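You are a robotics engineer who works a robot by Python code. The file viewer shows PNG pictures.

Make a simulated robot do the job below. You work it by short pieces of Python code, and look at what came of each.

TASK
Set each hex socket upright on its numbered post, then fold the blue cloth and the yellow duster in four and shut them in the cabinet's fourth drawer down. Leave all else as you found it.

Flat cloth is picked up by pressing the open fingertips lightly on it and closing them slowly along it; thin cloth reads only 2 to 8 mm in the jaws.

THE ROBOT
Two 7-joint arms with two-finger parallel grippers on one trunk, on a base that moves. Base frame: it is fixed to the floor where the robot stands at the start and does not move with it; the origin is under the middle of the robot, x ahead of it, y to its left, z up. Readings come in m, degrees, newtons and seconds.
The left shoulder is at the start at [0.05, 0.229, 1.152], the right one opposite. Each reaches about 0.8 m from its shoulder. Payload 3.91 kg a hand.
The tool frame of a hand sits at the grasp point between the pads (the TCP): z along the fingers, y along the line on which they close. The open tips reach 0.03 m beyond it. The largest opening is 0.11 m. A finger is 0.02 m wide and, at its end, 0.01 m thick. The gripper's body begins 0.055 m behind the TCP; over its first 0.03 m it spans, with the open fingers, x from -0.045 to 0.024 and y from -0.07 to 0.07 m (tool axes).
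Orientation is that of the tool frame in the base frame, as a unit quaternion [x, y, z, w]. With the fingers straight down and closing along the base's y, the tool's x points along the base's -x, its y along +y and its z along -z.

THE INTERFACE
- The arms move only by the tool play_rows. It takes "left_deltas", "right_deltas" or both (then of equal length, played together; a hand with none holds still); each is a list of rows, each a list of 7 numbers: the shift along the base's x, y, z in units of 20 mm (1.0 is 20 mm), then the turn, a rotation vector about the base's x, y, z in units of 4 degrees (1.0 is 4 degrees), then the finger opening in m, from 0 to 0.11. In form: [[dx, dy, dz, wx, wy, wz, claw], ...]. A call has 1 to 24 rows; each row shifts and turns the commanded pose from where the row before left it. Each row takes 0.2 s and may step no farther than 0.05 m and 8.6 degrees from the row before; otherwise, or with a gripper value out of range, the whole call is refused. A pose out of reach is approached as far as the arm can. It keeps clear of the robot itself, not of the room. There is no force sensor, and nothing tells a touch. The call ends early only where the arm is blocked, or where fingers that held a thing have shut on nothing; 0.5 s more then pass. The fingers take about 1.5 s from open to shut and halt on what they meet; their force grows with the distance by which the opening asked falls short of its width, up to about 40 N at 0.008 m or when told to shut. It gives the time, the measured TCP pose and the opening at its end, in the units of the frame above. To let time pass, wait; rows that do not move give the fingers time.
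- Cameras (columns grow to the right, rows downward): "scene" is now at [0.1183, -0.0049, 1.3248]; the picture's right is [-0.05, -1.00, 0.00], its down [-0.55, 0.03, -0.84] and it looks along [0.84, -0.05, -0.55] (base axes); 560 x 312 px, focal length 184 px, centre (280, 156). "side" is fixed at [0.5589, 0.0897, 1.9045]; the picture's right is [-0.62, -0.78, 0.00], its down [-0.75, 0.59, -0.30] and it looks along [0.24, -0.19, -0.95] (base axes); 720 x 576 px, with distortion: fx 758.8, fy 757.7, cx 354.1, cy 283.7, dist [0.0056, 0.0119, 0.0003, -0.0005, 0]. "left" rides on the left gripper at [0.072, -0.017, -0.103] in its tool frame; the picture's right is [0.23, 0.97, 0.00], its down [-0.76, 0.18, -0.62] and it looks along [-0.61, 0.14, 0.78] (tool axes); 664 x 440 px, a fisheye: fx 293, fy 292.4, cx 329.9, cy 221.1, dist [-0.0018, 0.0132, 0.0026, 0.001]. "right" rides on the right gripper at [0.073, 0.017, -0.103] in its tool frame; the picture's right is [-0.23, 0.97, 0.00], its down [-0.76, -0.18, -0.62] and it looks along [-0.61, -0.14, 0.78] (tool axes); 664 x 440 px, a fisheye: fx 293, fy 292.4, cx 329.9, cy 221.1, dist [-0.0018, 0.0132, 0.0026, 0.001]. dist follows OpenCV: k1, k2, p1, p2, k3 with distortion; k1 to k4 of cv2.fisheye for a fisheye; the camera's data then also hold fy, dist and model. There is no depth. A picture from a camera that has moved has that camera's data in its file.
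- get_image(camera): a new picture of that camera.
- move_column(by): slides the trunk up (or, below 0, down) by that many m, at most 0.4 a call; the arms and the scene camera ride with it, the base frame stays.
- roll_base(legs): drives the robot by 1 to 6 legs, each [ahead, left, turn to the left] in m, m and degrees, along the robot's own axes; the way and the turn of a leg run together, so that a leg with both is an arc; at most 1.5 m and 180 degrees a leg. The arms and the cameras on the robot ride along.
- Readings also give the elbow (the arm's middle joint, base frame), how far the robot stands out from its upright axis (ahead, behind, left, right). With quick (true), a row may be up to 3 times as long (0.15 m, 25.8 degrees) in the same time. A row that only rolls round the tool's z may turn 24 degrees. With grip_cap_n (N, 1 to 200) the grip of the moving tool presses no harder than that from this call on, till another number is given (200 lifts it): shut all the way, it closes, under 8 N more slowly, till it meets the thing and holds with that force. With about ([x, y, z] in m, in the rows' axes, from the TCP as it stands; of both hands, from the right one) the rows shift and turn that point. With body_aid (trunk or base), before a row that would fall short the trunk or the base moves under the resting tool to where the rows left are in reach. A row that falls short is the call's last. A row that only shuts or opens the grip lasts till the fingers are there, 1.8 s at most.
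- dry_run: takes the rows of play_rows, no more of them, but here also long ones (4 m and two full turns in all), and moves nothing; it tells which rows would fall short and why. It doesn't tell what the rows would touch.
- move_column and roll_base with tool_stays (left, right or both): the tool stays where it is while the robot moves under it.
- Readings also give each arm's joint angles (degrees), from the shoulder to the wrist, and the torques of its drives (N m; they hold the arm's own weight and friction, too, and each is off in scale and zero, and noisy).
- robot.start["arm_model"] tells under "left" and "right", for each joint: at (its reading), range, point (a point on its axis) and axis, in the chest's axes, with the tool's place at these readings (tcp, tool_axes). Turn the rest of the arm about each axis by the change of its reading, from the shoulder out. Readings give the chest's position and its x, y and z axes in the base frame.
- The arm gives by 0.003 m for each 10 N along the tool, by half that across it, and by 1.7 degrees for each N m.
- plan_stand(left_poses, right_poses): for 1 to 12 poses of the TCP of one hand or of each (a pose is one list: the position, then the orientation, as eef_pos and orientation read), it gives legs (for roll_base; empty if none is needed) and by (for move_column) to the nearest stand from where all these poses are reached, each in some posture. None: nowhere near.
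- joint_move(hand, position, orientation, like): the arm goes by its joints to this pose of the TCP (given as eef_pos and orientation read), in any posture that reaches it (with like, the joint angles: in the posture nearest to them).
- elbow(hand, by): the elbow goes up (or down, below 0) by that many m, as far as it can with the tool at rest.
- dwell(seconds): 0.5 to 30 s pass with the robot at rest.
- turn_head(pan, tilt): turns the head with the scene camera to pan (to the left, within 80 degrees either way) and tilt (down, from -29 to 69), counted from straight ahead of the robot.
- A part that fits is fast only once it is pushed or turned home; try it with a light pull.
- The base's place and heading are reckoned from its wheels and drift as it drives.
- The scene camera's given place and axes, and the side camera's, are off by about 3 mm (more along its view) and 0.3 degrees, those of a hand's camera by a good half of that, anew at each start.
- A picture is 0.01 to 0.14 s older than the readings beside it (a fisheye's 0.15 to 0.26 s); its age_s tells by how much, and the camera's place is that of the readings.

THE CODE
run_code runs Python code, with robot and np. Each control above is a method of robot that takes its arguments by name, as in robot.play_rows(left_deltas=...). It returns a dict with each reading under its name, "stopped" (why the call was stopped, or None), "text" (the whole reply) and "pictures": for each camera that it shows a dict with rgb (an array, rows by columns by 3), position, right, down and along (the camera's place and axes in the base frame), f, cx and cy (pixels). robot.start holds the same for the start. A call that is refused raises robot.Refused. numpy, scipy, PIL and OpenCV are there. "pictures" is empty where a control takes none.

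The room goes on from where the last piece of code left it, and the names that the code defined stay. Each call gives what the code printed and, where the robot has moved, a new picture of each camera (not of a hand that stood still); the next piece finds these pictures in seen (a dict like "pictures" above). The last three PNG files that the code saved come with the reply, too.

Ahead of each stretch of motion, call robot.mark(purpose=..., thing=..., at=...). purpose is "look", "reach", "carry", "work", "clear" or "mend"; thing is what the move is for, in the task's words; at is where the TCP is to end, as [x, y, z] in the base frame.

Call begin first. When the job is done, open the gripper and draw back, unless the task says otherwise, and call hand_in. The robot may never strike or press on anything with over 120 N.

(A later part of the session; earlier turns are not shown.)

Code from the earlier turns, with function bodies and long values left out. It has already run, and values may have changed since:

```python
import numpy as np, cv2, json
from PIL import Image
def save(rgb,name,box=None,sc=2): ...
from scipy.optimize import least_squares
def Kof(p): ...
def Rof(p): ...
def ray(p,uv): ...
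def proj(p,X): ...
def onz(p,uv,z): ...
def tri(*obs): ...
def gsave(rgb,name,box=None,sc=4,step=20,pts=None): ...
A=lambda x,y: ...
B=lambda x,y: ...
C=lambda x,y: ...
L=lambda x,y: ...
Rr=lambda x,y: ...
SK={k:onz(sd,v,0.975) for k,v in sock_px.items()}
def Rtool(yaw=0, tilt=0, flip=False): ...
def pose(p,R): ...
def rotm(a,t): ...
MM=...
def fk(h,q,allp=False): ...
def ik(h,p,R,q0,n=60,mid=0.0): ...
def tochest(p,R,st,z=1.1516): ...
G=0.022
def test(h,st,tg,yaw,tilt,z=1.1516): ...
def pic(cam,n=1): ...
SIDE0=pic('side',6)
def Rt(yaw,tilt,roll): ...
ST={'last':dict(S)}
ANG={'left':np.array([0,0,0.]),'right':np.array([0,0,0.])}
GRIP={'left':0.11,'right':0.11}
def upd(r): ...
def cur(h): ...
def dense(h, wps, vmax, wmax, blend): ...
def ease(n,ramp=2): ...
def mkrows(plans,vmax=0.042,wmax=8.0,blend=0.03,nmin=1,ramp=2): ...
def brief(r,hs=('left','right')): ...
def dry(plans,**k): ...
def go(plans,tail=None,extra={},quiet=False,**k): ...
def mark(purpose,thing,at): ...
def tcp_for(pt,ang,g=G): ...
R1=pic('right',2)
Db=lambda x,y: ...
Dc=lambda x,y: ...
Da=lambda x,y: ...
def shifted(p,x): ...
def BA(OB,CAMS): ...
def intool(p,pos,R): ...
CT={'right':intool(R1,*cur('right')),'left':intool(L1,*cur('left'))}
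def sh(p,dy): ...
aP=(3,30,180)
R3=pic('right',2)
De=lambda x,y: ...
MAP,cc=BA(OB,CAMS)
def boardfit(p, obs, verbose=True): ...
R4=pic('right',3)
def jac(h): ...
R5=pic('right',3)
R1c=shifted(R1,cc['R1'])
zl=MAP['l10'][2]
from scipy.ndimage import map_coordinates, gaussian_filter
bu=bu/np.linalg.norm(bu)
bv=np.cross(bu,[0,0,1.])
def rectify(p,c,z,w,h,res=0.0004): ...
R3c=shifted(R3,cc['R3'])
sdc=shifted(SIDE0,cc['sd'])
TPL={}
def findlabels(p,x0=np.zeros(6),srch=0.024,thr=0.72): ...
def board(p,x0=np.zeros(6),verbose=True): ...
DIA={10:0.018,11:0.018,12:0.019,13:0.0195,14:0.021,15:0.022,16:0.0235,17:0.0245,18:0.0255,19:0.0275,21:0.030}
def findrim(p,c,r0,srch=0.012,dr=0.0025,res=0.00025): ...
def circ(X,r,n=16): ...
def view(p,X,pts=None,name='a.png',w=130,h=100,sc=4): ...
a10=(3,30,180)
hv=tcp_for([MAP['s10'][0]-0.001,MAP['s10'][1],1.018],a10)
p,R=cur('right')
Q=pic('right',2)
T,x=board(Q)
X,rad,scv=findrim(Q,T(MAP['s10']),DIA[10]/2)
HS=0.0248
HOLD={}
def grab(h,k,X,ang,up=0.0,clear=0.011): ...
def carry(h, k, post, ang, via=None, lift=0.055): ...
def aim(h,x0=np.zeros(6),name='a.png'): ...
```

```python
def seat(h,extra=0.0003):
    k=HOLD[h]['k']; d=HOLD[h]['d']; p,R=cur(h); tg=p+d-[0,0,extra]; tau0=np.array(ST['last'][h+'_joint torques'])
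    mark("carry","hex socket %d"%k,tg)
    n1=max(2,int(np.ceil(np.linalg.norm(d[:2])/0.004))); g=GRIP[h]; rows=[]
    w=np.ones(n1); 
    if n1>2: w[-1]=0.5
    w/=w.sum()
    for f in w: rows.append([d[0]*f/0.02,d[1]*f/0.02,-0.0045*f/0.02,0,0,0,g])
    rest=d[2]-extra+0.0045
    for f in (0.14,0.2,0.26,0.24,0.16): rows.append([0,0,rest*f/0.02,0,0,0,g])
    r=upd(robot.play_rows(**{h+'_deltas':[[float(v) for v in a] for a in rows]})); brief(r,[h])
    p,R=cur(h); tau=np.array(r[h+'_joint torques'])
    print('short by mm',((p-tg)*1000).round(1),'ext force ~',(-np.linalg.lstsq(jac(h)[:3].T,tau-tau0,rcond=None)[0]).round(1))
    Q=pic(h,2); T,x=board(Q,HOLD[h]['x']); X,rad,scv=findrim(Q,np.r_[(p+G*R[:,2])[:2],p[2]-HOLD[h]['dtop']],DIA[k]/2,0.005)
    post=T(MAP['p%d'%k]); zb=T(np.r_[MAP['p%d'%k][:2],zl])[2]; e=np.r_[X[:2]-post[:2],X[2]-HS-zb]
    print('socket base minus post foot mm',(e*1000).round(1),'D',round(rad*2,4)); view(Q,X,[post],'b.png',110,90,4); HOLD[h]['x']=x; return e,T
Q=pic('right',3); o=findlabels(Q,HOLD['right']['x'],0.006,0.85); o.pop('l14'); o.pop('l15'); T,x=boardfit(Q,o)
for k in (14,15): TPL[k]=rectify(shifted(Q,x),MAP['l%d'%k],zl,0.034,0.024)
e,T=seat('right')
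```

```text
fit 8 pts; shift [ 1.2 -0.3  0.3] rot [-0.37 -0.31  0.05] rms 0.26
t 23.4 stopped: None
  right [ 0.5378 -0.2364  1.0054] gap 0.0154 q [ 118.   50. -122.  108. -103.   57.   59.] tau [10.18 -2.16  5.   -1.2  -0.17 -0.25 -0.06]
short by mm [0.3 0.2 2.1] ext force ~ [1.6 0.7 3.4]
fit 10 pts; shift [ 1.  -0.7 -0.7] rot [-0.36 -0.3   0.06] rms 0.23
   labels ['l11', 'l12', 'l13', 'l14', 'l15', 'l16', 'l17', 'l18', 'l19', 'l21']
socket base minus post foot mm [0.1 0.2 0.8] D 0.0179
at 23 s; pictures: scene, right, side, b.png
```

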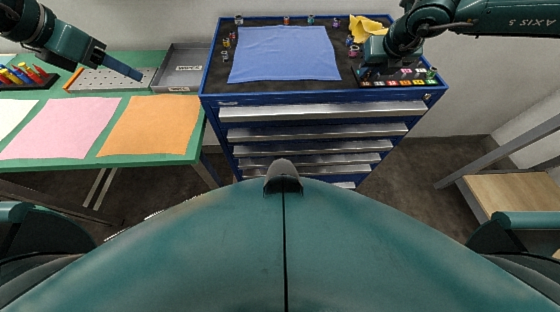

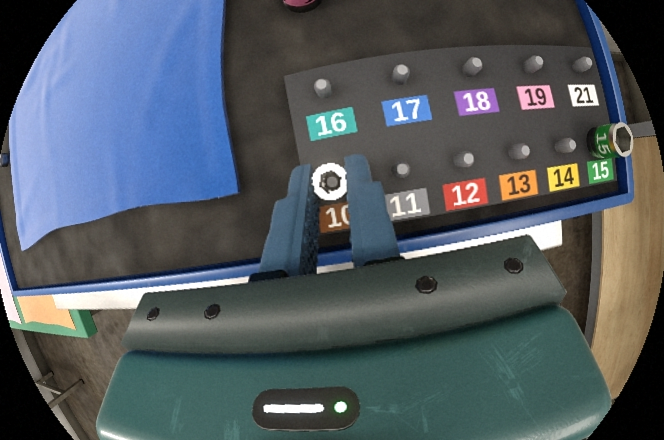

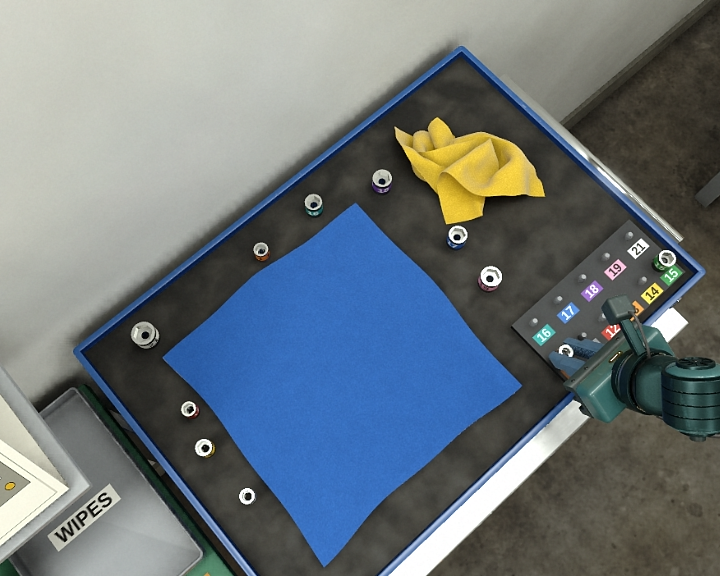

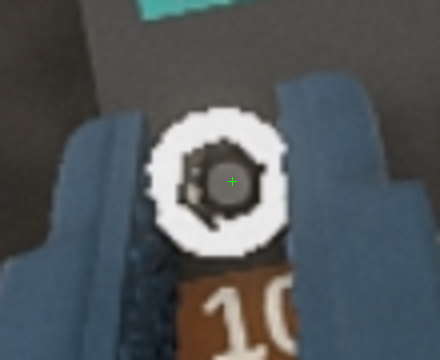

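```python
def release(h,clear=0.007):
    k=HOLD[h]['k']; p,R=cur(h); g=round(DIA[k]+clear,4)
    mark("clear","hex socket %d"%k,p+[0,0,0.05])
    upd(robot.play_rows(**{h+'_deltas':[[0,0,0,0,0,0,g]]})); GRIP[h]=g
def tosock(h,k,guess,ang,via=None,rise=0.055):
    p,R=cur(h); hv=tcp_for([guess[0],guess[1],guess[2]+0.035],ang); g=DIA[k]+0.018
    mark("reach","hex socket %d"%k,hv)
    w=([(p+[0,0,rise],ANG[h].copy(),None,0.6)] if rise else [])+(via or [])+[(hv+[0,0,0.015],ang,g),(hv,ang,g,0.6)]
    return go({h:w},blend=0.02)
def see(h,k,guess,x0=None,srch=0.012):
    Q=pic(h,2); g=np.array(guess,float)
    if x0 is not None:
        T,x=board(Q,x0); g=T(MAP['s%d'%k]); print('by board',g)
    X,rad,scv=findrim(Q,g,DIA[k]/2,srch); print('socket',k,X,'D',round(rad*2,4),'score',scv); view(Q,X,circ(X,rad)); return X,rad,Q
release('right')
tosock('right',19,T(MAP['s19']),aP)
X,rad,Q=see('right',19,T(MAP['s19']),HOLD['right']['x'])
```

```text
right 8 rows; off mm [ 0.3 -0.5  0.3] deg [ 0.03 -0.02 -0.03]
t 26.1 stopped: None
  right [ 0.6689 -0.2341  1.0351] gap 0.0462 q [ 109.   32. -115.   69.  -86.   57.   35.] tau [16.82 -0.47  5.75 -1.97 -0.36 -0.44 -0.01]
fit 1 pts; shift [ 2.2 -0.9 -0.3] rot [-0.   -0.    0.03] rms 0.0
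   labels ['l21']
by board [ 0.6792 -0.2336  0.9809]
socket 19 [ 0.6802 -0.2322  0.9809] D 0.0279 score 2.4334018
at 26 s; pictures: scene, right, side, a.png
```

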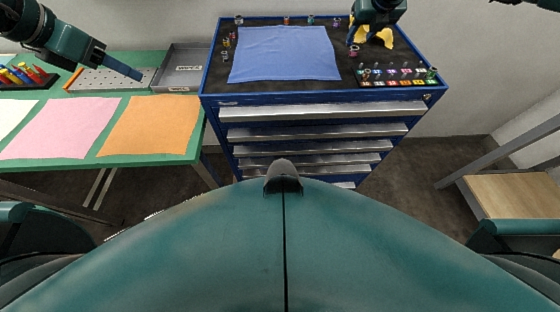

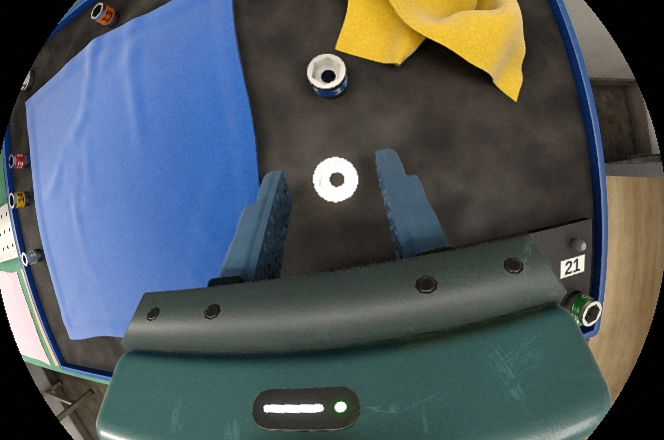

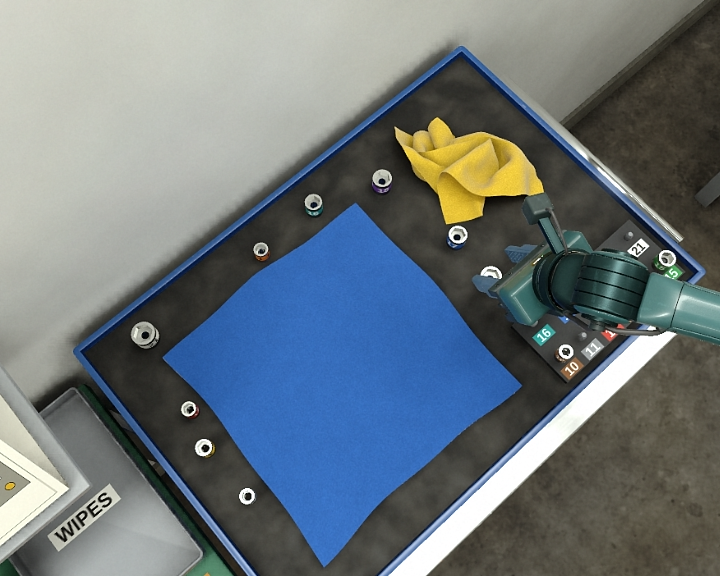

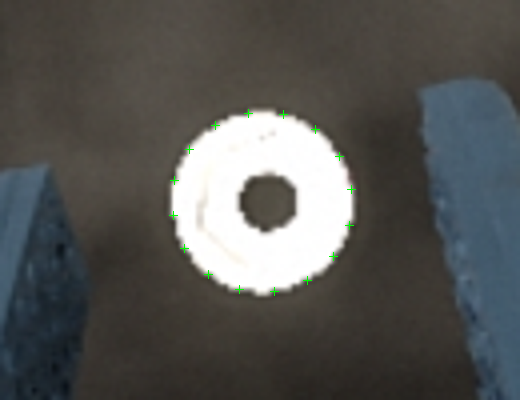

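```python
KEEP={'r19':Q}
DIA[19]=0.028
grab('right',19,X,aP,up=0.001)
carry('right',19,MAP['p19']+[-0.001,0.003,0.0005],aP)
d=aim('right',HOLD['right'].get('x',np.zeros(6)))
```

```text
right 5 rows; off mm [-0.5  0.3 -0.3] deg [ 0.07 -0.16 -0.13]
t 28.4 stopped: None
  right [ 0.6687 -0.2325  0.9919] gap 0.0262 q [ 106.   32. -118.   70.  -88.   52.   37.] tau [16.21 -0.8   5.73 -2.4  -0.26 -0.42 -0.09]
right 9 rows; off mm [-0.2  0.4  0.1] deg [-0.11  0.2   0.06]
t 30.7 stopped: None
  right [ 0.5979 -0.3689  1.0223] gap 0.0259 q [ 114.   56. -119.   85.  -89.   56.   26.] tau [13.22 -3.77  7.06 -1.95 -0.25 -0.55 -0.11]
fit 2 pts; shift [ 0.7 -3.4 -2.6] rot [-0. -0.  0.] rms 0.0
   labels ['l16', 'l17']
socket [ 0.6092 -0.3684  1.0113] D 0.0278 gap 0.0259 post [ 0.6093 -0.3683  0.9805] delta mm [  0.1   0.1 -19.7]
at 31 s; pictures: scene, right, side, a.png
```

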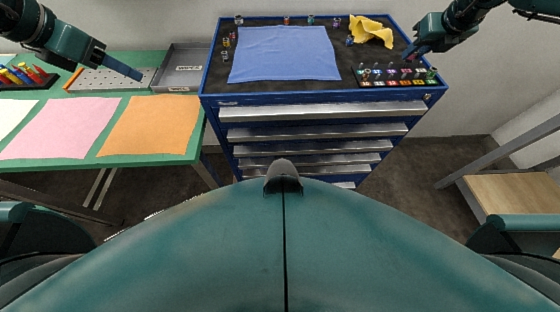

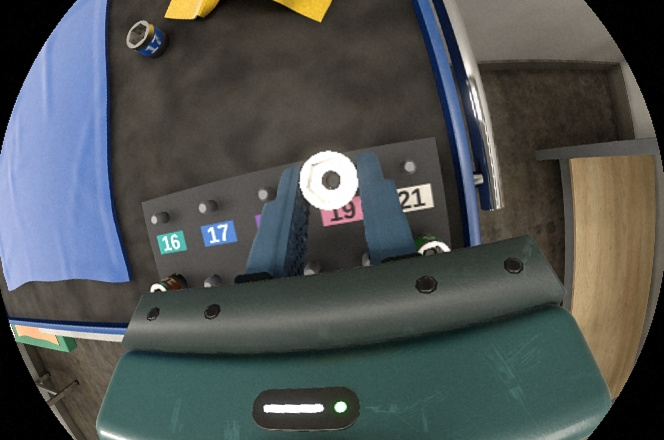

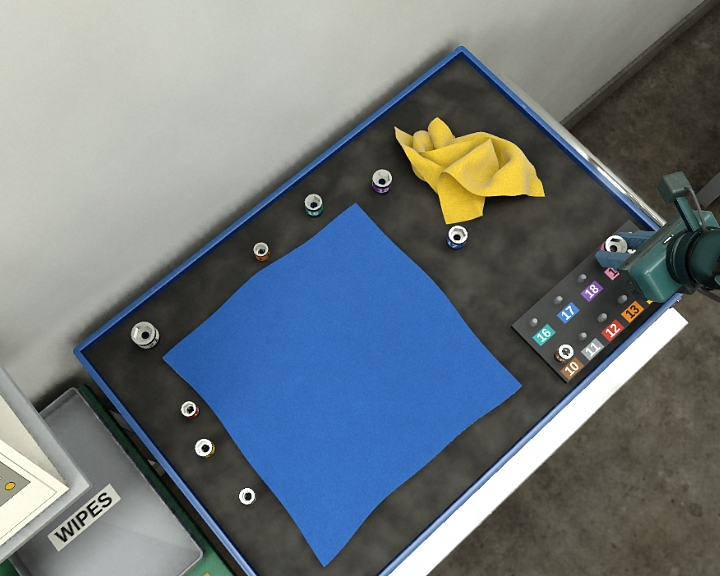

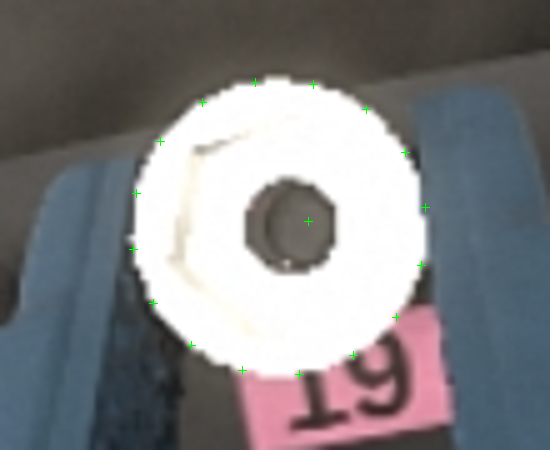

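```python
DONE={15,10}
def findposts(p,x,srch=0.003,verbose=False):
    pc=shifted(p,x); obs={}; res=0.0002
    yy,xx=np.mgrid[-22:23,-22:23]; rr=np.hypot(xx,yy)*res; tp=gaussian_filter((rr<0.0029).astype(np.float32),1.5); mask=(rr<0.0043).astype(np.float32)
    for k in SK:
        if k in DONE: continue
        c=MAP['p%d'%k]; u=proj(pc,c)
        if not(10<u[0]<654 and 8<u[1]<300): continue
        w=44*res+2*srch; rg=rectify(pc,c,c[2],w,w,res); im=rg.mean(2); m=cv2.matchTemplate(im,tp,cv2.TM_CCOEFF_NORMED,mask=mask); m=np.nan_to_num(m); _,v,_,(i,j)=cv2.minMaxLoc(m)
        col=rg[j+22-5:j+22+6,i+22-5:i+22+6].mean((0,1))
        if verbose: print(k,round(v,2),col.round())
        if v<0.8 or i in(0,m.shape[1]-1) or j in (0,m.shape[0]-1) or np.ptp(col)>25 or col.max()>235: continue
        X=c-(i*res-srch)*bu-(j*res-srch)*bv; obs['p%d'%k]=proj(pc,X)
    return obs
def board(p,x0=np.zeros(6),verbose=True,srch=0.032):
    o=findlabels(p,x0,srch,0.65); x=x0
    if o: T,x=boardfit(p,o,False)
    for it in range(2):
        o=findlabels(p,x,0.006,0.8); o.update(findposts(p,x)); T,x=boardfit(p,o,verbose and it==1)
    if verbose: print('   used',list(o))
    return T,x
d=aim('right')
```

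```text
fit 7 pts; shift [ 1.3 -3.7 -2.2] rot [-0.02  0.02  0.21] rms 0.48
   used ['l16', 'l17', 'p11', 'p16', 'p17', 'p18', 'p21']
socket [ 0.6092 -0.3684  1.0113] D 0.0278 gap 0.0259 post [ 0.6089 -0.368   0.9801] delta mm [ -0.3   0.4 -20. ]
at 31 s; pictures: a.png
```

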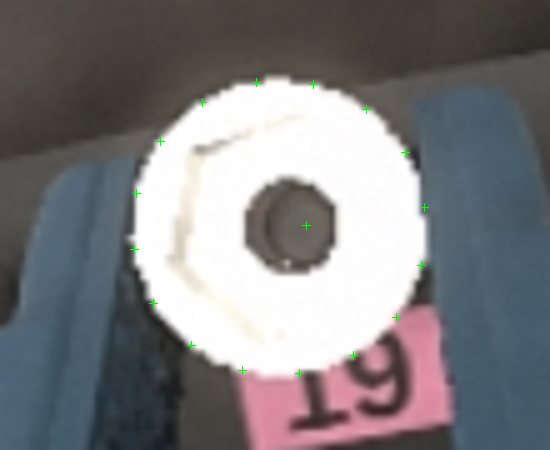

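```python
HOLD['right']['d'][1]+=0.0004
e,T=seat('right')
if abs(e[2])<0.003 and np.linalg.norm(e[:2])<0.002:
    DONE.add(19); release('right')
    g17=MAP['s17']+[-0.002,0.003,0.0005]
    tosock('right',17,g17,(0,30,180))
    X,rad,Q=see('right',17,g17); KEEP['r17']=Q
```

```text
t 32.5 stopped: None
  right [ 0.5985 -0.3684  1.0025] gap 0.0259 q [ 112.   56. -120.   85.  -90.   53.   27.] tau [13.18 -2.97  6.66 -1.98 -0.34 -0.6  -0.07]
short by mm [ 0.9 -0.3  0.5] ext force ~ [ 1.4  1.1 -0.2]
fit 8 pts; shift [ 1.5 -3.4 -2.1] rot [-0.04  0.22  0.07] rms 0.26
   used ['l16', 'l17', 'l21', 'p16', 'p17', 'p18', 'p19', 'p21']
socket base minus post foot mm [0.6 0.4 0.3] D 0.0278
right 9 rows; off mm [-0.6  0.1  0.4] deg [ 0.14 -0.02 -0.08]
t 35.3 stopped: None
  right [ 0.737  -0.2354  1.0356] gap 0.042 q [ 101.   17. -111.   35.  -79.   60.   19.] tau [19.02  0.29  3.43 -2.26 -0.28 -0.58 -0.01]
socket 17 [ 0.751  -0.2366  0.9811] D 0.0249 score 2.4462764
at 35 s; pictures: scene, right, side, b.png, a.png
```

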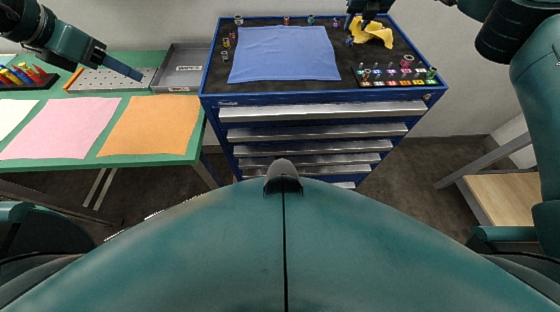

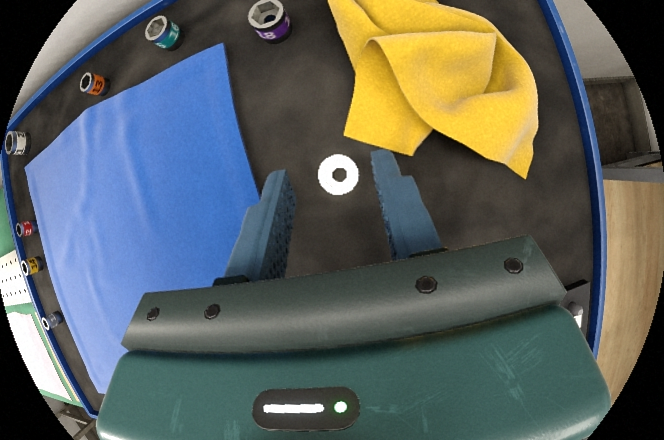

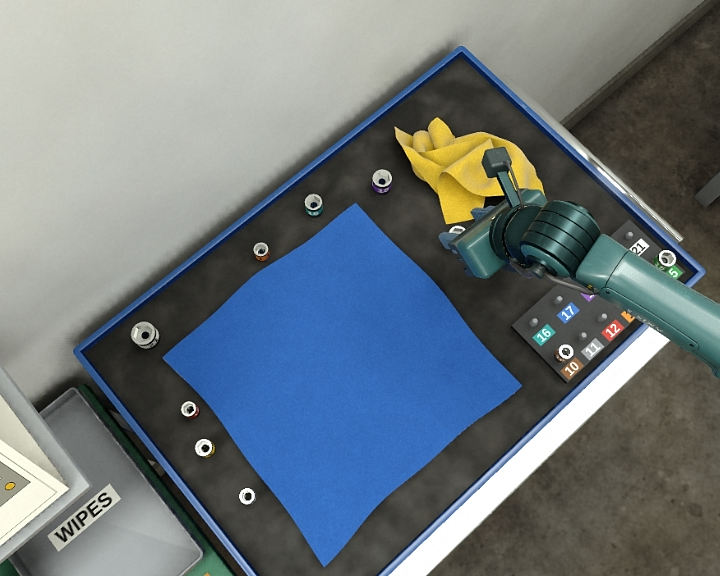

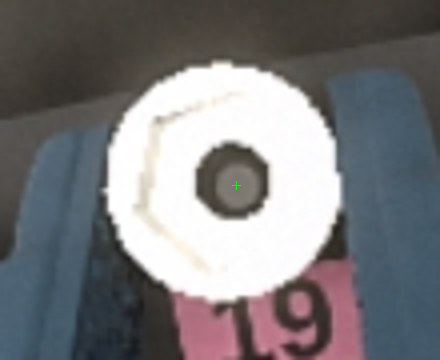

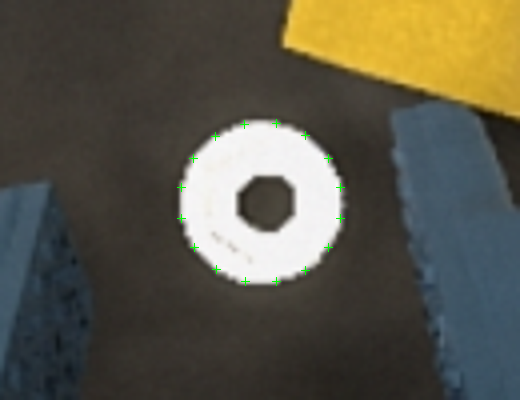

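```python
DIA[17]=0.025
grab('right',17,X-[0.001,0,0],(0,30,180),up=0.002)
KEEP['r17b']=pic('right',2)
carry('right',17,MAP['p17']+[-0.002,0.003,0.001],(0,30,180))
d=aim('right')
```

```text
right 5 rows; off mm [ 0.3  0.1 -1. ] deg [ 0.14 -0.13 -0.08]
t 37.4 stopped: None
  right [ 0.7393 -0.2365  0.9925] gap 0.0227 q [  97.   17. -111.   35.  -80.   56.   19.] tau [18.58  0.05  3.55 -2.21 -0.24 -0.51 -0.09]
right 9 rows; off mm [0.  0.  0.1] deg [-0.36  0.09  0.02]
t 39.7 stopped: None
  right [ 0.5928 -0.2807  1.0232] gap 0.0227 q [ 117.   47. -123.   92.  -94.   56.   47.] tau [13.82 -2.31  6.72 -2.16 -0.41 -0.3  -0.13]
fit 7 pts; shift [ 1.4 -2.2 -2.3] rot [-0.29 -0.04  0.07] rms 0.16
   used ['l18', 'l21', 'p13', 'p14', 'p16', 'p18', 'p21']
socket [ 0.6044 -0.2807  1.0118] D 0.025 gap 0.0227 post [ 0.6043 -0.2807  0.9802] delta mm [ -0.1   0.  -20.4]
at 40 s; pictures: scene, right, side, a.png
```

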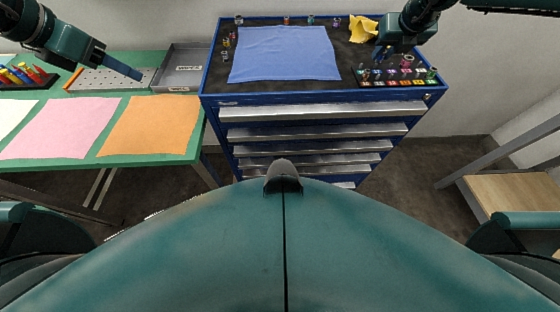

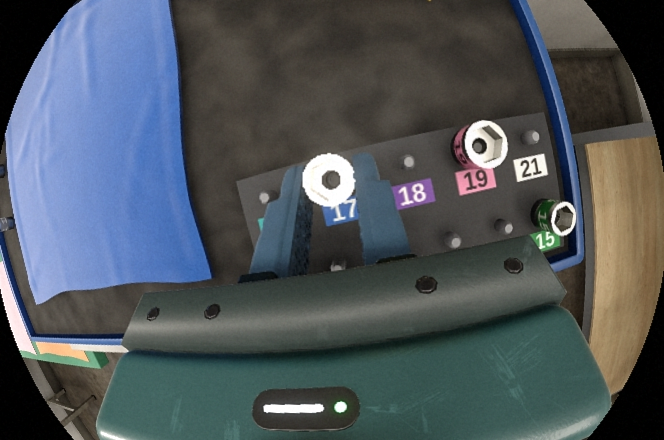

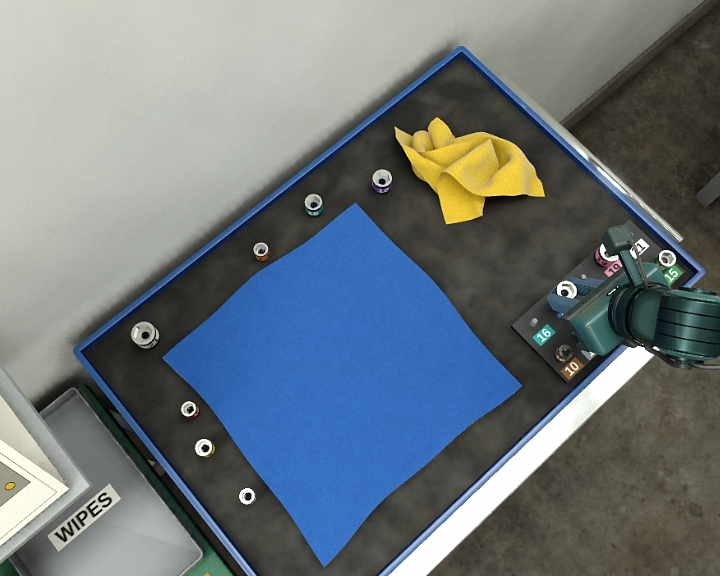

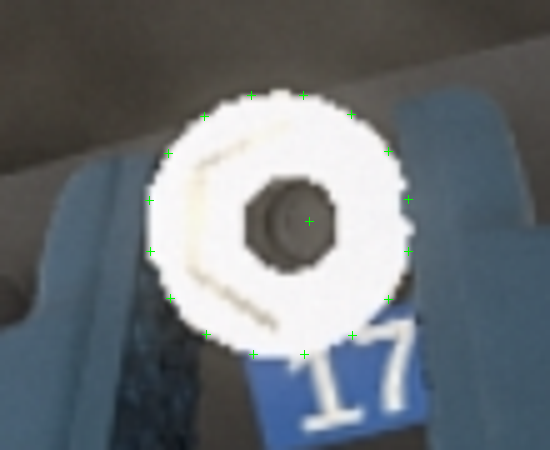

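```python
HOLD['right']['d'][1]+=0.0004
e,T=seat('right')
if abs(e[2])<0.003 and np.linalg.norm(e[:2])<0.002:
    DONE.add(17); release('right')
    p,R=cur('right'); pk=np.array([0.5,-0.45,1.11])
    mark("clear","hex socket 17",pk)
    go({'right':[(p+[0,0,0.06],ANG['right'].copy(),None,0.6),(pk,(0,30,180),0.05)]})
    mark("reach","hex socket 11",cur('left')[0]+[0.21,-0.16,0])
    r=upd(robot.roll_base(legs=[[0.21,-0.16,0]])); print(r['text'])
```

```text
t 41.4 stopped: None
  right [ 0.592  -0.2806  1.0024] gap 0.0227 q [ 115.   47. -123.   93.  -96.   54.   48.] tau [13.64 -1.96  6.45 -1.91 -0.41 -0.42 -0.13]
short by mm [-0.7 -0.3 -0.1] ext force ~ [1.  0.4 0.1]
fit 5 pts; shift [ 2.6 -0.7 -1.3] rot [-0.58  0.07  0.15] rms 0.16
   used ['l18', 'l21', 'p16', 'p18', 'p21']
socket base minus post foot mm [0.3 1.  0.5] D 0.025
right 9 rows; off mm [ 0.3 -0.4  0.8] deg [ 0.35 -0.02  0.45]
t 44.2 stopped: None
  right [ 0.5003 -0.4504  1.1108] gap 0.0497 q [ 134.   76. -119.   96.  -88.   74.   18.] tau [ 9.35 -8.19  7.01 -0.96 -0.29 -0.4  -0.02]
time_s: 52.2
left_eef_pos: [0.6147, 0.2112, 1.0693]
left_orientation: [0.933, -0.251, 0.25, 0.066]
left_finger_gap: 0.0451
left_joint angles: [135.2, 78.6, -124.3, 114.2, -80.4, 66.2, 3.9]
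left_joint torques: [7.39, -6.34, 6.2, -1.78, 0.03, -0.53, 0.01]
left_elbow: [0.2739, 0.4078, 1.198]
right_eef_pos: [0.6606, -0.5725, 1.11]
right_orientation: [0.966, 0.002, 0.258, -0.003]
right_finger_gap: 0.0497
right_joint angles: [133.5, 76.2, -118.9, 96.1, -88.0, 73.9, 18.6]
right_joint torques: [9.04, -7.92, 6.73, -1.34, -0.11, -0.5, -0.11]
right_elbow: [0.2819, -0.6471, 1.2069]
trunk travel left (down, up): [-0.371, 0.132]
robot x, y, heading: [0.1584, -0.1258, -0.1]
stands out: [0.53, 0.3, 0.6, 0.59]
chest position: [0.1606, -0.1221, 1.1512]
chest axes: [[1.0, -0.0012, -0.0003], [0.0012, 1.0, 0.0006], [0.0003, -0.0006, 1.0]]
head pan, tilt: [0.0, 58.1]
stopped in leg 1: the robot was blocked; the commanded pose is now the measured one
at 52 s; pictures: scene, right, left, side, b.png
```

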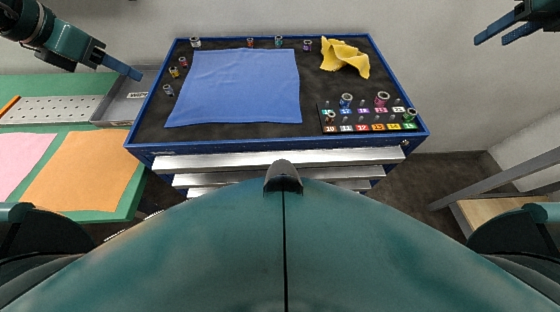

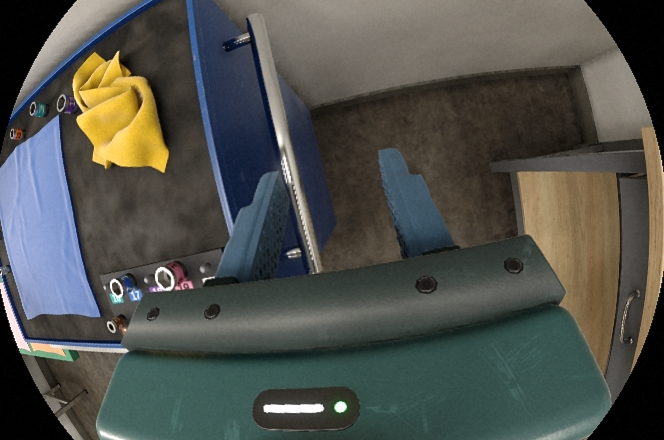

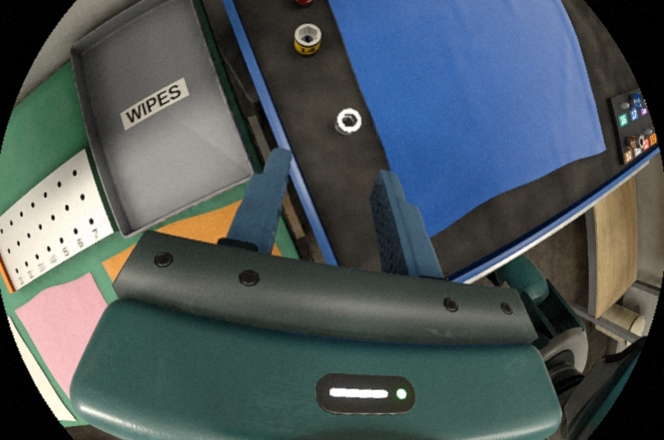

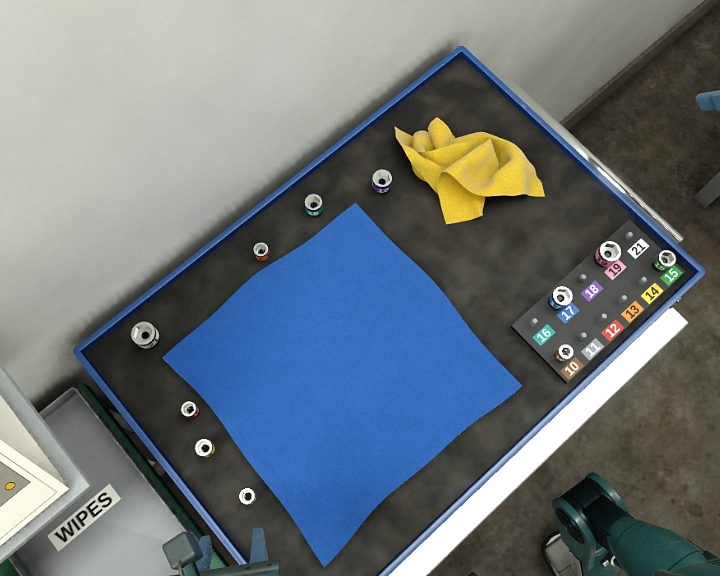

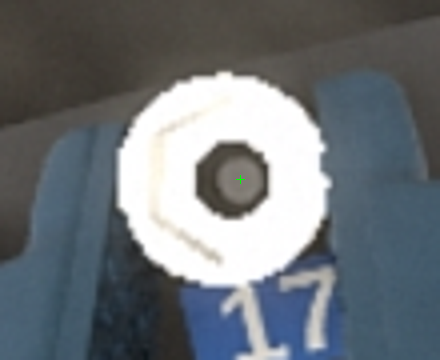

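```python
S1=pic('side',4)
a=cv2.cvtColor(SIDE0['rgb'],cv2.COLOR_RGB2GRAY).astype(np.float32); b=cv2.cvtColor(S1['rgb'],cv2.COLOR_RGB2GRAY).astype(np.float32)
for nm,(x0,y0,x1,y1) in dict(backright=(420,30,520,110),frontright=(670,240,720,340),left=(60,310,190,400),tray=(30,470,140,560)).items():
    print(nm,np.round(cv2.phaseCorrelate(a[y0:y1,x0:x1].copy(),b[y0:y1,x0:x1].copy())[0],2))
def stand():
    l=ST['last']; c=l['chest position']; ax=np.array(l['chest axes']); return (c[0],c[1],np.degrees(np.arctan2(ax[0][1],ax[0][0]))),c[2]
def test(h,tg,yaw,tilt,z=0.972,st=None):
    s_,cz=stand(); s_=st or s_
    R=Rt(yaw,tilt,180); p=np.array([tg[0],tg[1],z])-G*R[:,2]
    pc,Rc=tochest(p,R,s_,cz); rg=MM[h]['rg']
    q,e,pts=ik(h,pc,Rc,[105,25,-110,80,-95,58,35],mid=0.3)
    return round(e*1000),round(np.minimum(q-rg[:,0],rg[:,1]-q).min()),q.round(),(pts[3]+[s_[0],s_[1],cz]).round(2)
for k,yaw,t in ((11,-30,30),(14,-20,30),(12,-15,30),(21,3,33),(13,-11,35),(16,-18,42),(18,-26,42)): print('L sock',k,test('left',MAP['s%d'%k],yaw,t,1.02))
for k,t in ((11,30),(14,30),(12,30),(21,33),(21,40),(13,35),(16,42),(18,42)):
    for yaw in (-70,-87): print('L post',k,yaw,t,test('left',MAP['p%d'%k],yaw,t,1.0))
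for k,yaw,t in ((18,11,32),(16,18,42)): print('R sock',k,test('right',MAP['s%d'%k],yaw,t,1.02))
for k,yaw,t in ((18,3,32),(18,70,32),(18,93,32),(16,3,42),(16,70,42)): print('R post',k,yaw,test('right',MAP['p%d'%k],yaw,t,1.0))
```

```text
backright [ 0.03 -0.02]
frontright [-0.05 -0.06]
left [0.49 0.  ]
tray [-0.    0.01]
L sock 11 (0, 33, array([102.,  72., -94., 111., -89.,  66.,  10.]), array([0.32, 0.4 , 1.17]))
L sock 14 (0, 49, array([100.,  61., -94.,  95., -93.,  65.,  16.]), array([0.38, 0.37, 1.18]))
L sock 12 (0, 50, array([ 99.,  51., -94.,  84., -94.,  65.,  19.]), array([0.42, 0.34, 1.18]))
L sock 21 (0, 46, array([ 97.,  28., -95.,  48., -98.,  62.,  26.]), array([0.49, 0.23, 1.18]))
L sock 13 (0, 35, array([ 96.,  12., -95.,  46., -98.,  60.,  27.]), array([0.52, 0.15, 1.18]))
L sock 16 (0, 24, array([  94.,    1.,  -95.,   38., -100.,   51.,   25.]), array([0.52, 0.09, 1.17]))
L sock 18 (0, 14, array([ 94.,  -9., -93.,  34., -99.,  51.,  22.]), array([0.51, 0.04, 1.17]))
L post 11 -70 30 (0, 30, array([101.,   7., -94., 102., -94.,  58.,  28.]), array([0.52, 0.13, 1.21]))
L post 11 -87 30 (0, 31, array([ 98.,   8., -92.,  97., -83.,  58.,   2.]), array([0.52, 0.13, 1.19]))
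L post 14 -70 30 (0, 9, array([ 98., -14., -92.,  77., -93.,  60.,  24.]), array([0.5 , 0.01, 1.19]))
L post 14 -87 30 (0, 10, array([ 96., -13., -90.,  72., -83.,  60.,  -2.]), array([0.51, 0.02, 1.18]))
L post 12 -70 30 (0, 23, array([100.,   0., -94.,  94., -94.,  58.,  28.]), array([0.52, 0.09, 1.2 ]))
L post 12 -87 30 (0, 24, array([ 97.,   1., -92.,  90., -83.,  58.,   1.]), array([0.52, 0.09, 1.19]))
L post 21 -70 33 (0, 3, array([ 94., -20., -90.,  59., -92.,  59.,  10.]), array([ 0.5 , -0.02,  1.17]))
L post 21 -87 33 (0, 2, array([ 93., -21., -88.,  51., -79.,  60., -18.]), array([ 0.49, -0.02,  1.17]))
L post 21 -70 40 (0, 8, array([ 93., -15., -92.,  67., -96.,  50.,  16.]), array([0.5 , 0.01, 1.17]))
L post 21 -87 40 (0, 7, array([ 91., -16., -89.,  58., -80.,  53., -16.]), array([0.5 , 0.  , 1.15]))
L post 13 -70 35 (0, 19, array([ 98.,  -4., -94.,  91., -99.,  54.,  30.]), array([0.52, 0.07, 1.19]))
L post 13 -87 35 (0, 20, array([ 95.,  -3., -91.,  85., -86.,  54.,   1.]), array([0.52, 0.07, 1.18]))
L post 16 -70 42 (0, 39, array([  95.,   19.,  -95.,  105., -100.,   46.,   21.]), array([0.51, 0.19, 1.18]))
L post 16 -87 42 (0, 42, array([ 91.,  19., -90.,  96., -80.,  49., -13.]), array([0.51, 0.19, 1.16]))
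L post 18 -70 42 (0, 26, array([  95.,    3.,  -94.,   90., -100.,   46.,   23.]), array([0.52, 0.1 , 1.18]))
L post 18 -87 42 (0, 26, array([ 91.,   3., -90.,  82., -82.,  49., -11.]), array([0.52, 0.1 , 1.16]))
R sock 18 (0, 36, array([ 97.,  13., -96.,  51., -97.,  63.,  30.]), array([ 0.51, -0.4 ,  1.19]))
R sock 16 (0, 23, array([  94.,   -0.,  -95.,   37., -100.,   51.,   25.]), array([ 0.52, -0.33,  1.17]))
R post 18 3 (243, 38, array([ 111.,   34., -109.,   80.,  -81.,   75.,   41.]), array([ 0.46, -0.51,  1.24]))
R post 18 70 (0, 31, array([ 96.,  68., -92., 113., -72.,  64., -28.]), array([ 0.34, -0.63,  1.16]))
R post 18 93 (0, 41, array([ 95.,  62., -91., 102., -61.,  74., -56.]), array([ 0.37, -0.62,  1.16]))
R post 16 3 (264, 33, array([ 113.,   12., -114.,   80.,  -90.,   72.,   67.]), array([ 0.5 , -0.4 ,  1.27]))
R post 16 70 (0, 25, array([ 92.,  61., -91., 119., -78.,  50., -17.]), array([ 0.38, -0.61,  1.16]))
at 52 s; pictures: none, as the robot has not moved
```

```python
c=CT['left']
print('L -y tip',tri((sh(c,0.1099/2),(229.5,139)),(sh(c,0.0451/2),(291,150))))
print('L +y tip',tri((sh(c,-0.1099/2),(433,183.5)),(sh(c,-0.0451/2),(380.5,169))))
print('L +y far',tri((sh(c,-0.1099/2),(420.5,209)),(sh(c,-0.0451/2),(369,199))))
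Q=pic('left',3); o={}
for k in (11,14):
    X,rad,scv=findrim(Q,MAP['s%d'%k],DIA[k]/2,0.016); print(k,X,MAP['s%d'%k],rad*2,scv); o['s%d'%k]=proj(Q,X)
o['cFR']=(605.5,150)
T,x=boardfit(Q,o); o.update(findlabels(Q,x,0.012,0.7)); T,x=boardfit(Q,o); print(list(o))
gsave(Q['rgb'],'a.png',(280,0,664,200),3.5,step=0,pts=proj(shifted(Q,x),[MAP[n] for n in o]))
XL=x; TL=T
print(T(MAP['s11']),T(MAP['p11']))
```

```text
L -y tip (array([0.0076, 0.0017, 0.0323]), array([0.0001, 0.0001]))
L +y tip (array([0.0058, 0.0048, 0.0346]), array([0.0004, 0.0004]))
L +y far (array([-0.0125,  0.0039,  0.0328]), array([0.0003, 0.0003]))
11 [0.6586 0.1701 0.9806] [0.658  0.1682 0.9806] 0.01802604174477932 2.337251
14 [0.7349 0.1774 0.9806] [0.7347 0.1756 0.9806] 0.02005012706389042 2.3663936
fit 3 pts; shift [-0.7 -0.7  1.7] rot [-0.25  0.08  0.1 ] rms 0.06
fit 9 pts; shift [-0.9 -0.8  1.7] rot [-0.18  0.   -0.03] rms 0.29
['s11', 's14', 'cFR', 'l10', 'l11', 'l12', 'l13', 'l16', 'l17']
[0.6589 0.1697 0.9788] [ 0.5533 -0.2732  0.9747]
at 52 s; pictures: a.png
```

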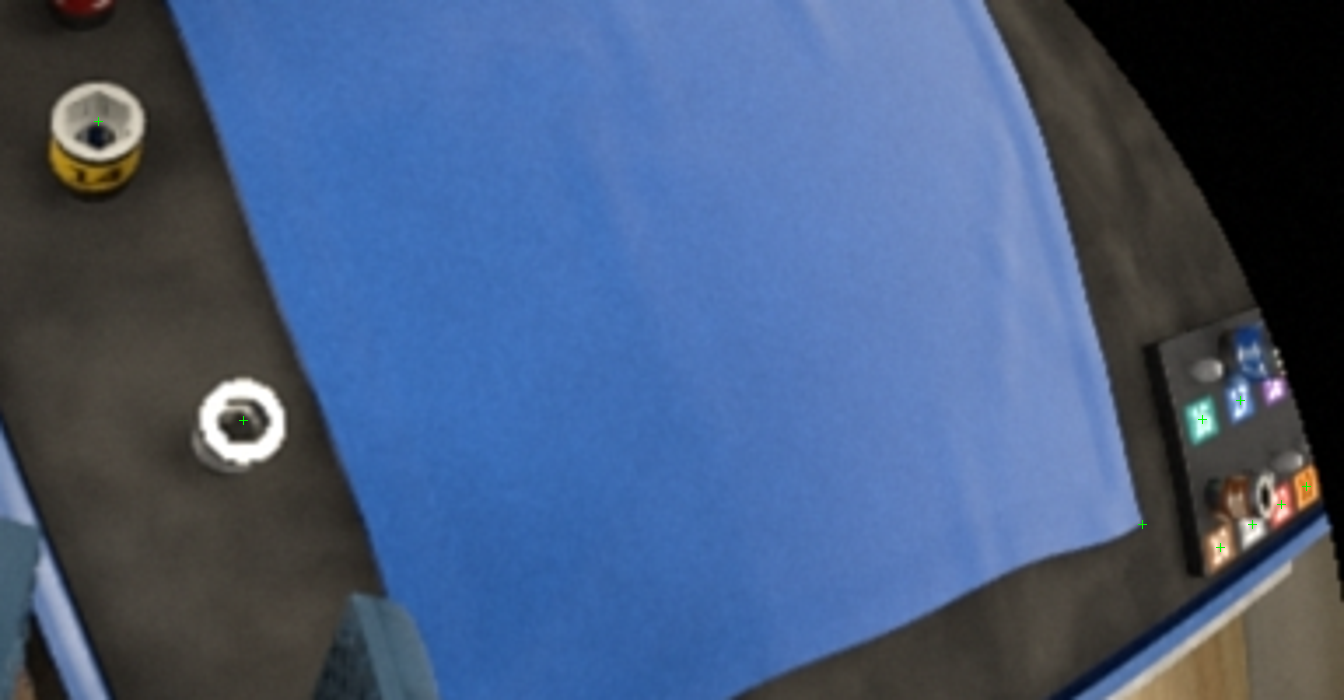

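```python
OFF={'left':np.array([-0.002,0.0032,0.0035]),'right':np.zeros(3)}
def fixcam(p,cam):
    if cam in OFF:
        Rtl=Rof(p).T@Rof(CT[cam]); p=dict(p); p['position']=np.array(p['position'])-Rtl@OFF[cam]
    return p
def pic(cam,n=1):
    ps=[robot.get_image(camera=cam)['pictures'][cam] for i in range(n)]
    p=dict(ps[-1]); p['rgb']=np.mean([q['rgb'].astype(np.float32) for q in ps],0).round().astype(np.uint8); return fixcam(p,cam)
Q2=fixcam(Q,'left'); TL,XL=boardfit(Q2,o); X=TL(MAP['s11']); X,rad,_=findrim(Q2,X,0.009,0.004); print(X,TL(MAP['p11']))
DIA[14]=0.020
aL=(-30,30,-180); aQ=(-80,30,-180)
tg=tcp_for([X[0],X[1],X[2]-0.0087+0.003],aL); g=0.031
mark("reach","hex socket 11",tg)
r=go({'left':[(tg+[0,0,0.04],aL,g),(tg,aL,g,0.6)]},vmax=0.03,blend=0.02,tail=[0.0],extra=dict(grip_cap_n=20))
p,R=cur('left'); HOLD['left']=dict(k=11,dtop=p[2]-X[2])
Q=pic('left',2); Xh,rad,_=findrim(Q,np.r_[(p+G*R[:,2])[:2],X[2]],0.009,0.005); print('in hand',R.T@(Xh-p),rad*2)
if r['left_finger_gap']>0.013:
    carry('left',11,TL(MAP['p11'])+[0,0,0.002],aQ)
    d=aim('left',XL)
```

```text
fit 9 pts; shift [-2.5 -3.5 -2.4] rot [-0.18  0.   -0.03] rms 0.29
[0.6605 0.1725 0.9828] [ 0.5549 -0.2704  0.9787]
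left 7 rows; off mm [-0.1  1.3  0.1] deg [-0.16  0.16 -0.17]
t 54.7 stopped: None
  left [0.6508 0.1793 0.9963] gap 0.0168 q [ 120.   70. -124.  111.  -87.   52.    9.] tau [ 9.24 -3.23  6.39 -1.26  0.   -0.49  0.03]
in hand [ 0.0069 -0.0004  0.0196] 0.017942773453443334
left 16 rows; off mm [ 1.1 -0.4 -0.4] deg [ 0.05 -0.   -0.  ]
t 58.4 stopped: None
  left [ 0.5541 -0.26    1.0266] gap 0.0168 q [ 111.    7. -105.   98.  -75.   46.    9.] tau [12.48  2.47  6.05 -3.05 -0.09 -0.67  0.07]
fit 12 pts; shift [-7.2  2.8 -0.2] rot [-0.21  0.04 -0.  ] rms 0.28
   used ['l12', 'l13', 'l14', 'l16', 'l17', 'l18', 'l19', 'p12', 'p13', 'p14', 'p16', 'p18']
socket [ 0.5575 -0.276   1.0131] D 0.0178 gap 0.0168 post [ 0.5594 -0.2768  0.9781] delta mm [  1.9  -0.8 -23.9]
at 58 s; pictures: scene, left, side, a.png
```

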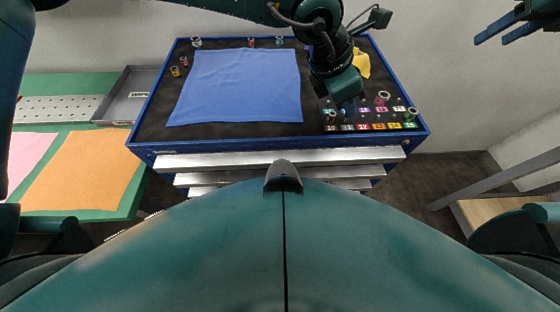

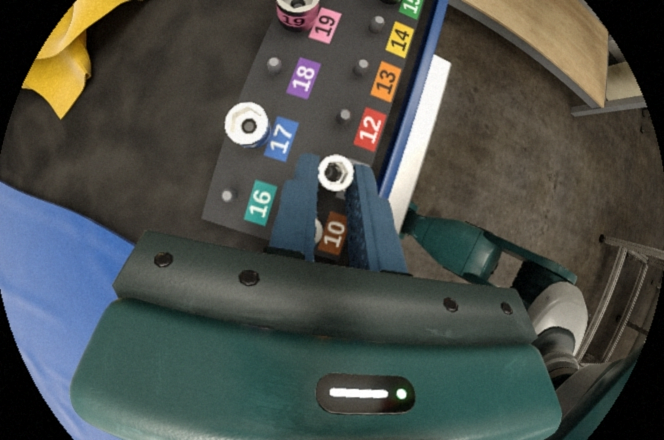

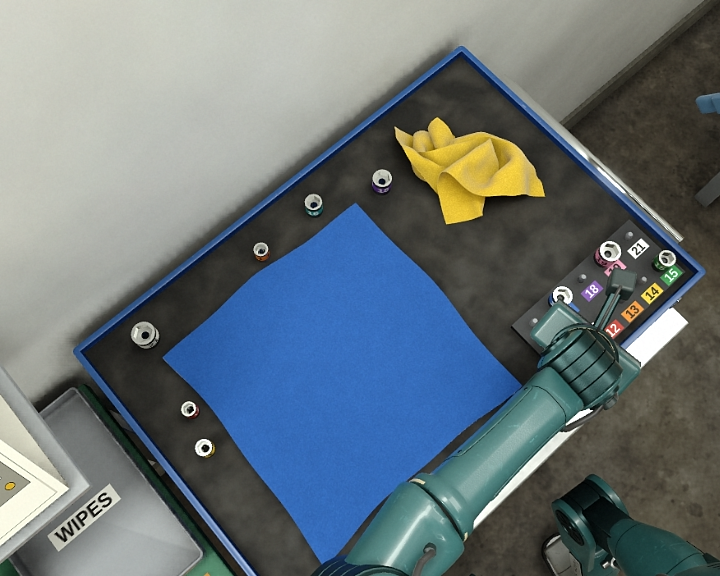

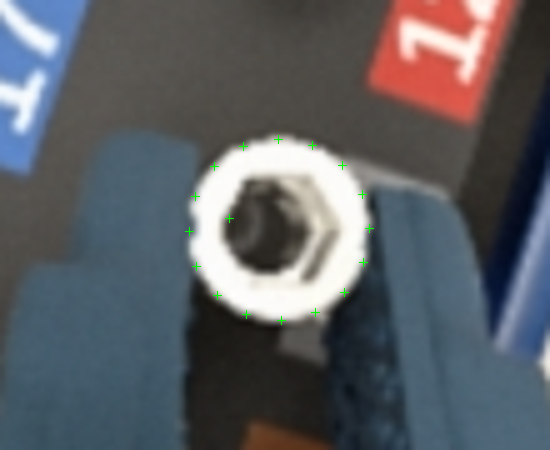

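```python
def ok(e): return abs(e[2])<0.0035 and np.linalg.norm(e[:2])<0.002
e,T=seat('left')
if ok(e):
    DONE.add(11); release('left')
    aL=(-30,30,-180); gs=MAP['s14']+[0.005,0.003,0.0015]
    tosock('left',14,gs,aL)
    X,rad,Q=see('left',14,gs)
```

```text
t 60.0 stopped: None
  left [ 0.5561 -0.2609  1.006 ] gap 0.0168 q [ 110.    6. -107.   98.  -77.   44.   10.] tau [10.12  1.99  4.12 -1.63 -0.02 -0.24 -0.04]
short by mm [ 0.1 -0.1  3.6] ext force ~ [ 1.4 -1.2  5.2]
fit 10 pts; shift [-7.3  2.  -1.5] rot [-0.08  0.06 -0.04] rms 0.32
   used ['l12', 'l13', 'l14', 'l16', 'l17', 'l18', 'p12', 'p13', 'p16', 'p18']
socket base minus post foot mm [ 0.1 -0.5  2. ] D 0.0178
left 16 rows; off mm [ 0.1 -0.4  0.4] deg [ 0.11  0.2  -0.23]
t 64.9 stopped: None
  left [0.7303 0.1837 1.0366] gap 0.0371 q [ 116.   58. -118.   91.  -76.   55.   -1.] tau [12.56 -3.23  6.68 -1.9   0.11 -0.46  0.04]
socket 14 [0.7408 0.1763 0.9821] D 0.0207 score 2.533484
at 65 s; pictures: scene, left, side, b.png, a.png
```

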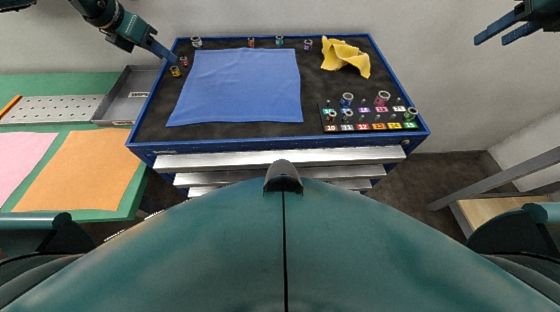

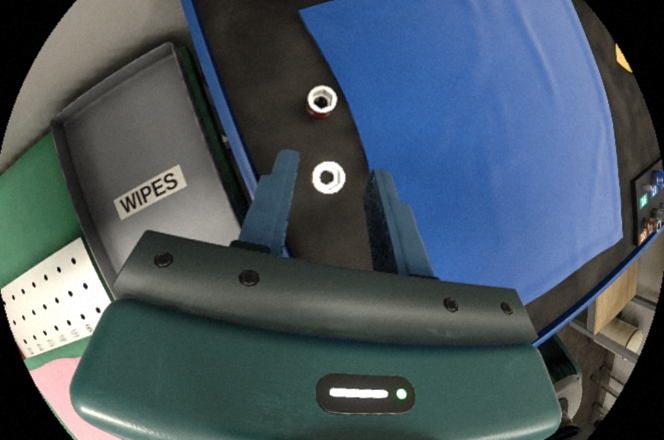

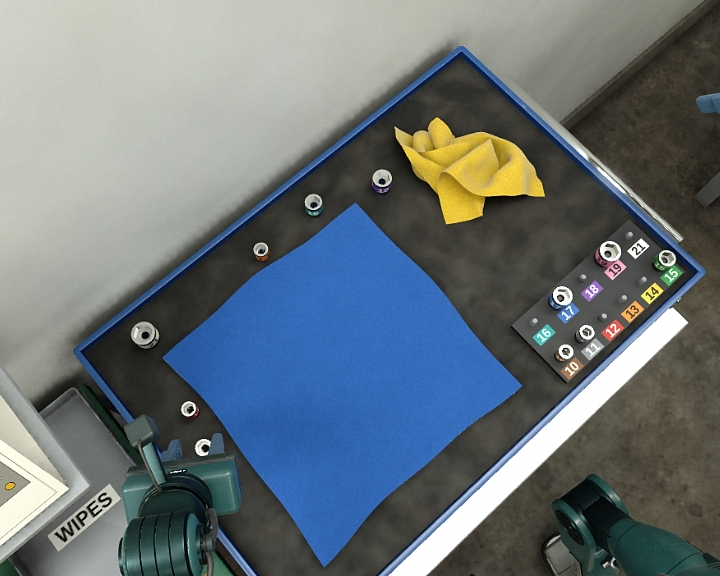

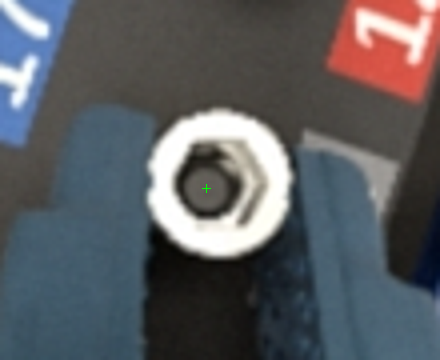

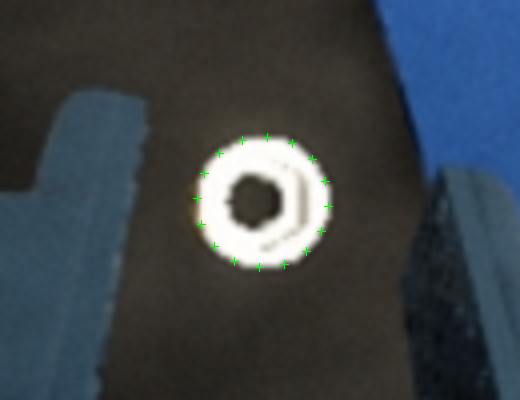

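```python
TL=T; XL=HOLD['left']['x']
def inhand(h):
    p,R=cur(h); k=HOLD[h]['k']; Q=pic(h,2); Xh,rad,_=findrim(Q,np.r_[(p+G*R[:,2])[:2],p[2]-HOLD[h]['dtop']],DIA[k]/2,0.005); print('in hand',R.T@(Xh-p),rad*2); return Q
DIA[14]=0.0205
X=onz(Q,proj(Q,X),0.981)
r=grab('left',14,X,aL,up=0.003); inhand('left')
if r['left_finger_gap']>0.015:
    aQ=(-78,30,-180)
    carry('left',14,TL(MAP['p14']),aQ)
    d=aim('left',XL)
```

```text
left 5 rows; off mm [-0.5  0.2 -0.7] deg [ 0.2  -0.28  0.31]
t 67.2 stopped: None
  left [0.7307 0.1819 0.9937] gap 0.0192 q [ 112.   58. -119.   92.  -79.   49.    1.] tau [12.64 -1.99  6.4  -1.45  0.01 -0.55  0.05]
in hand [ 0.0032 -0.0002  0.0165] 0.020498823735172575
left 19 rows; off mm [ 0.  -0.4 -0.3] deg [ 0.23  0.13 -0.01]
t 71.6 stopped: None
  left [ 0.5626 -0.3772  1.0244] gap 0.0192 q [ 107.  -15. -101.   72.  -73.   51.    8.] tau [13.31  4.31  5.95 -2.47 -0.02 -0.63  0.05]
fit 4 pts; shift [-5.7  1.4 -1.3] rot [-0.03  0.19  0.07] rms 0.18
   used ['l13', 'l21', 'p18', 'p21']
socket [ 0.5656 -0.3884  1.0117] D 0.0204 gap 0.0192 post [ 0.5636 -0.3871  0.9791] delta mm [ -2.    1.3 -21.4]
at 72 s; pictures: scene, left, side, a.png
```

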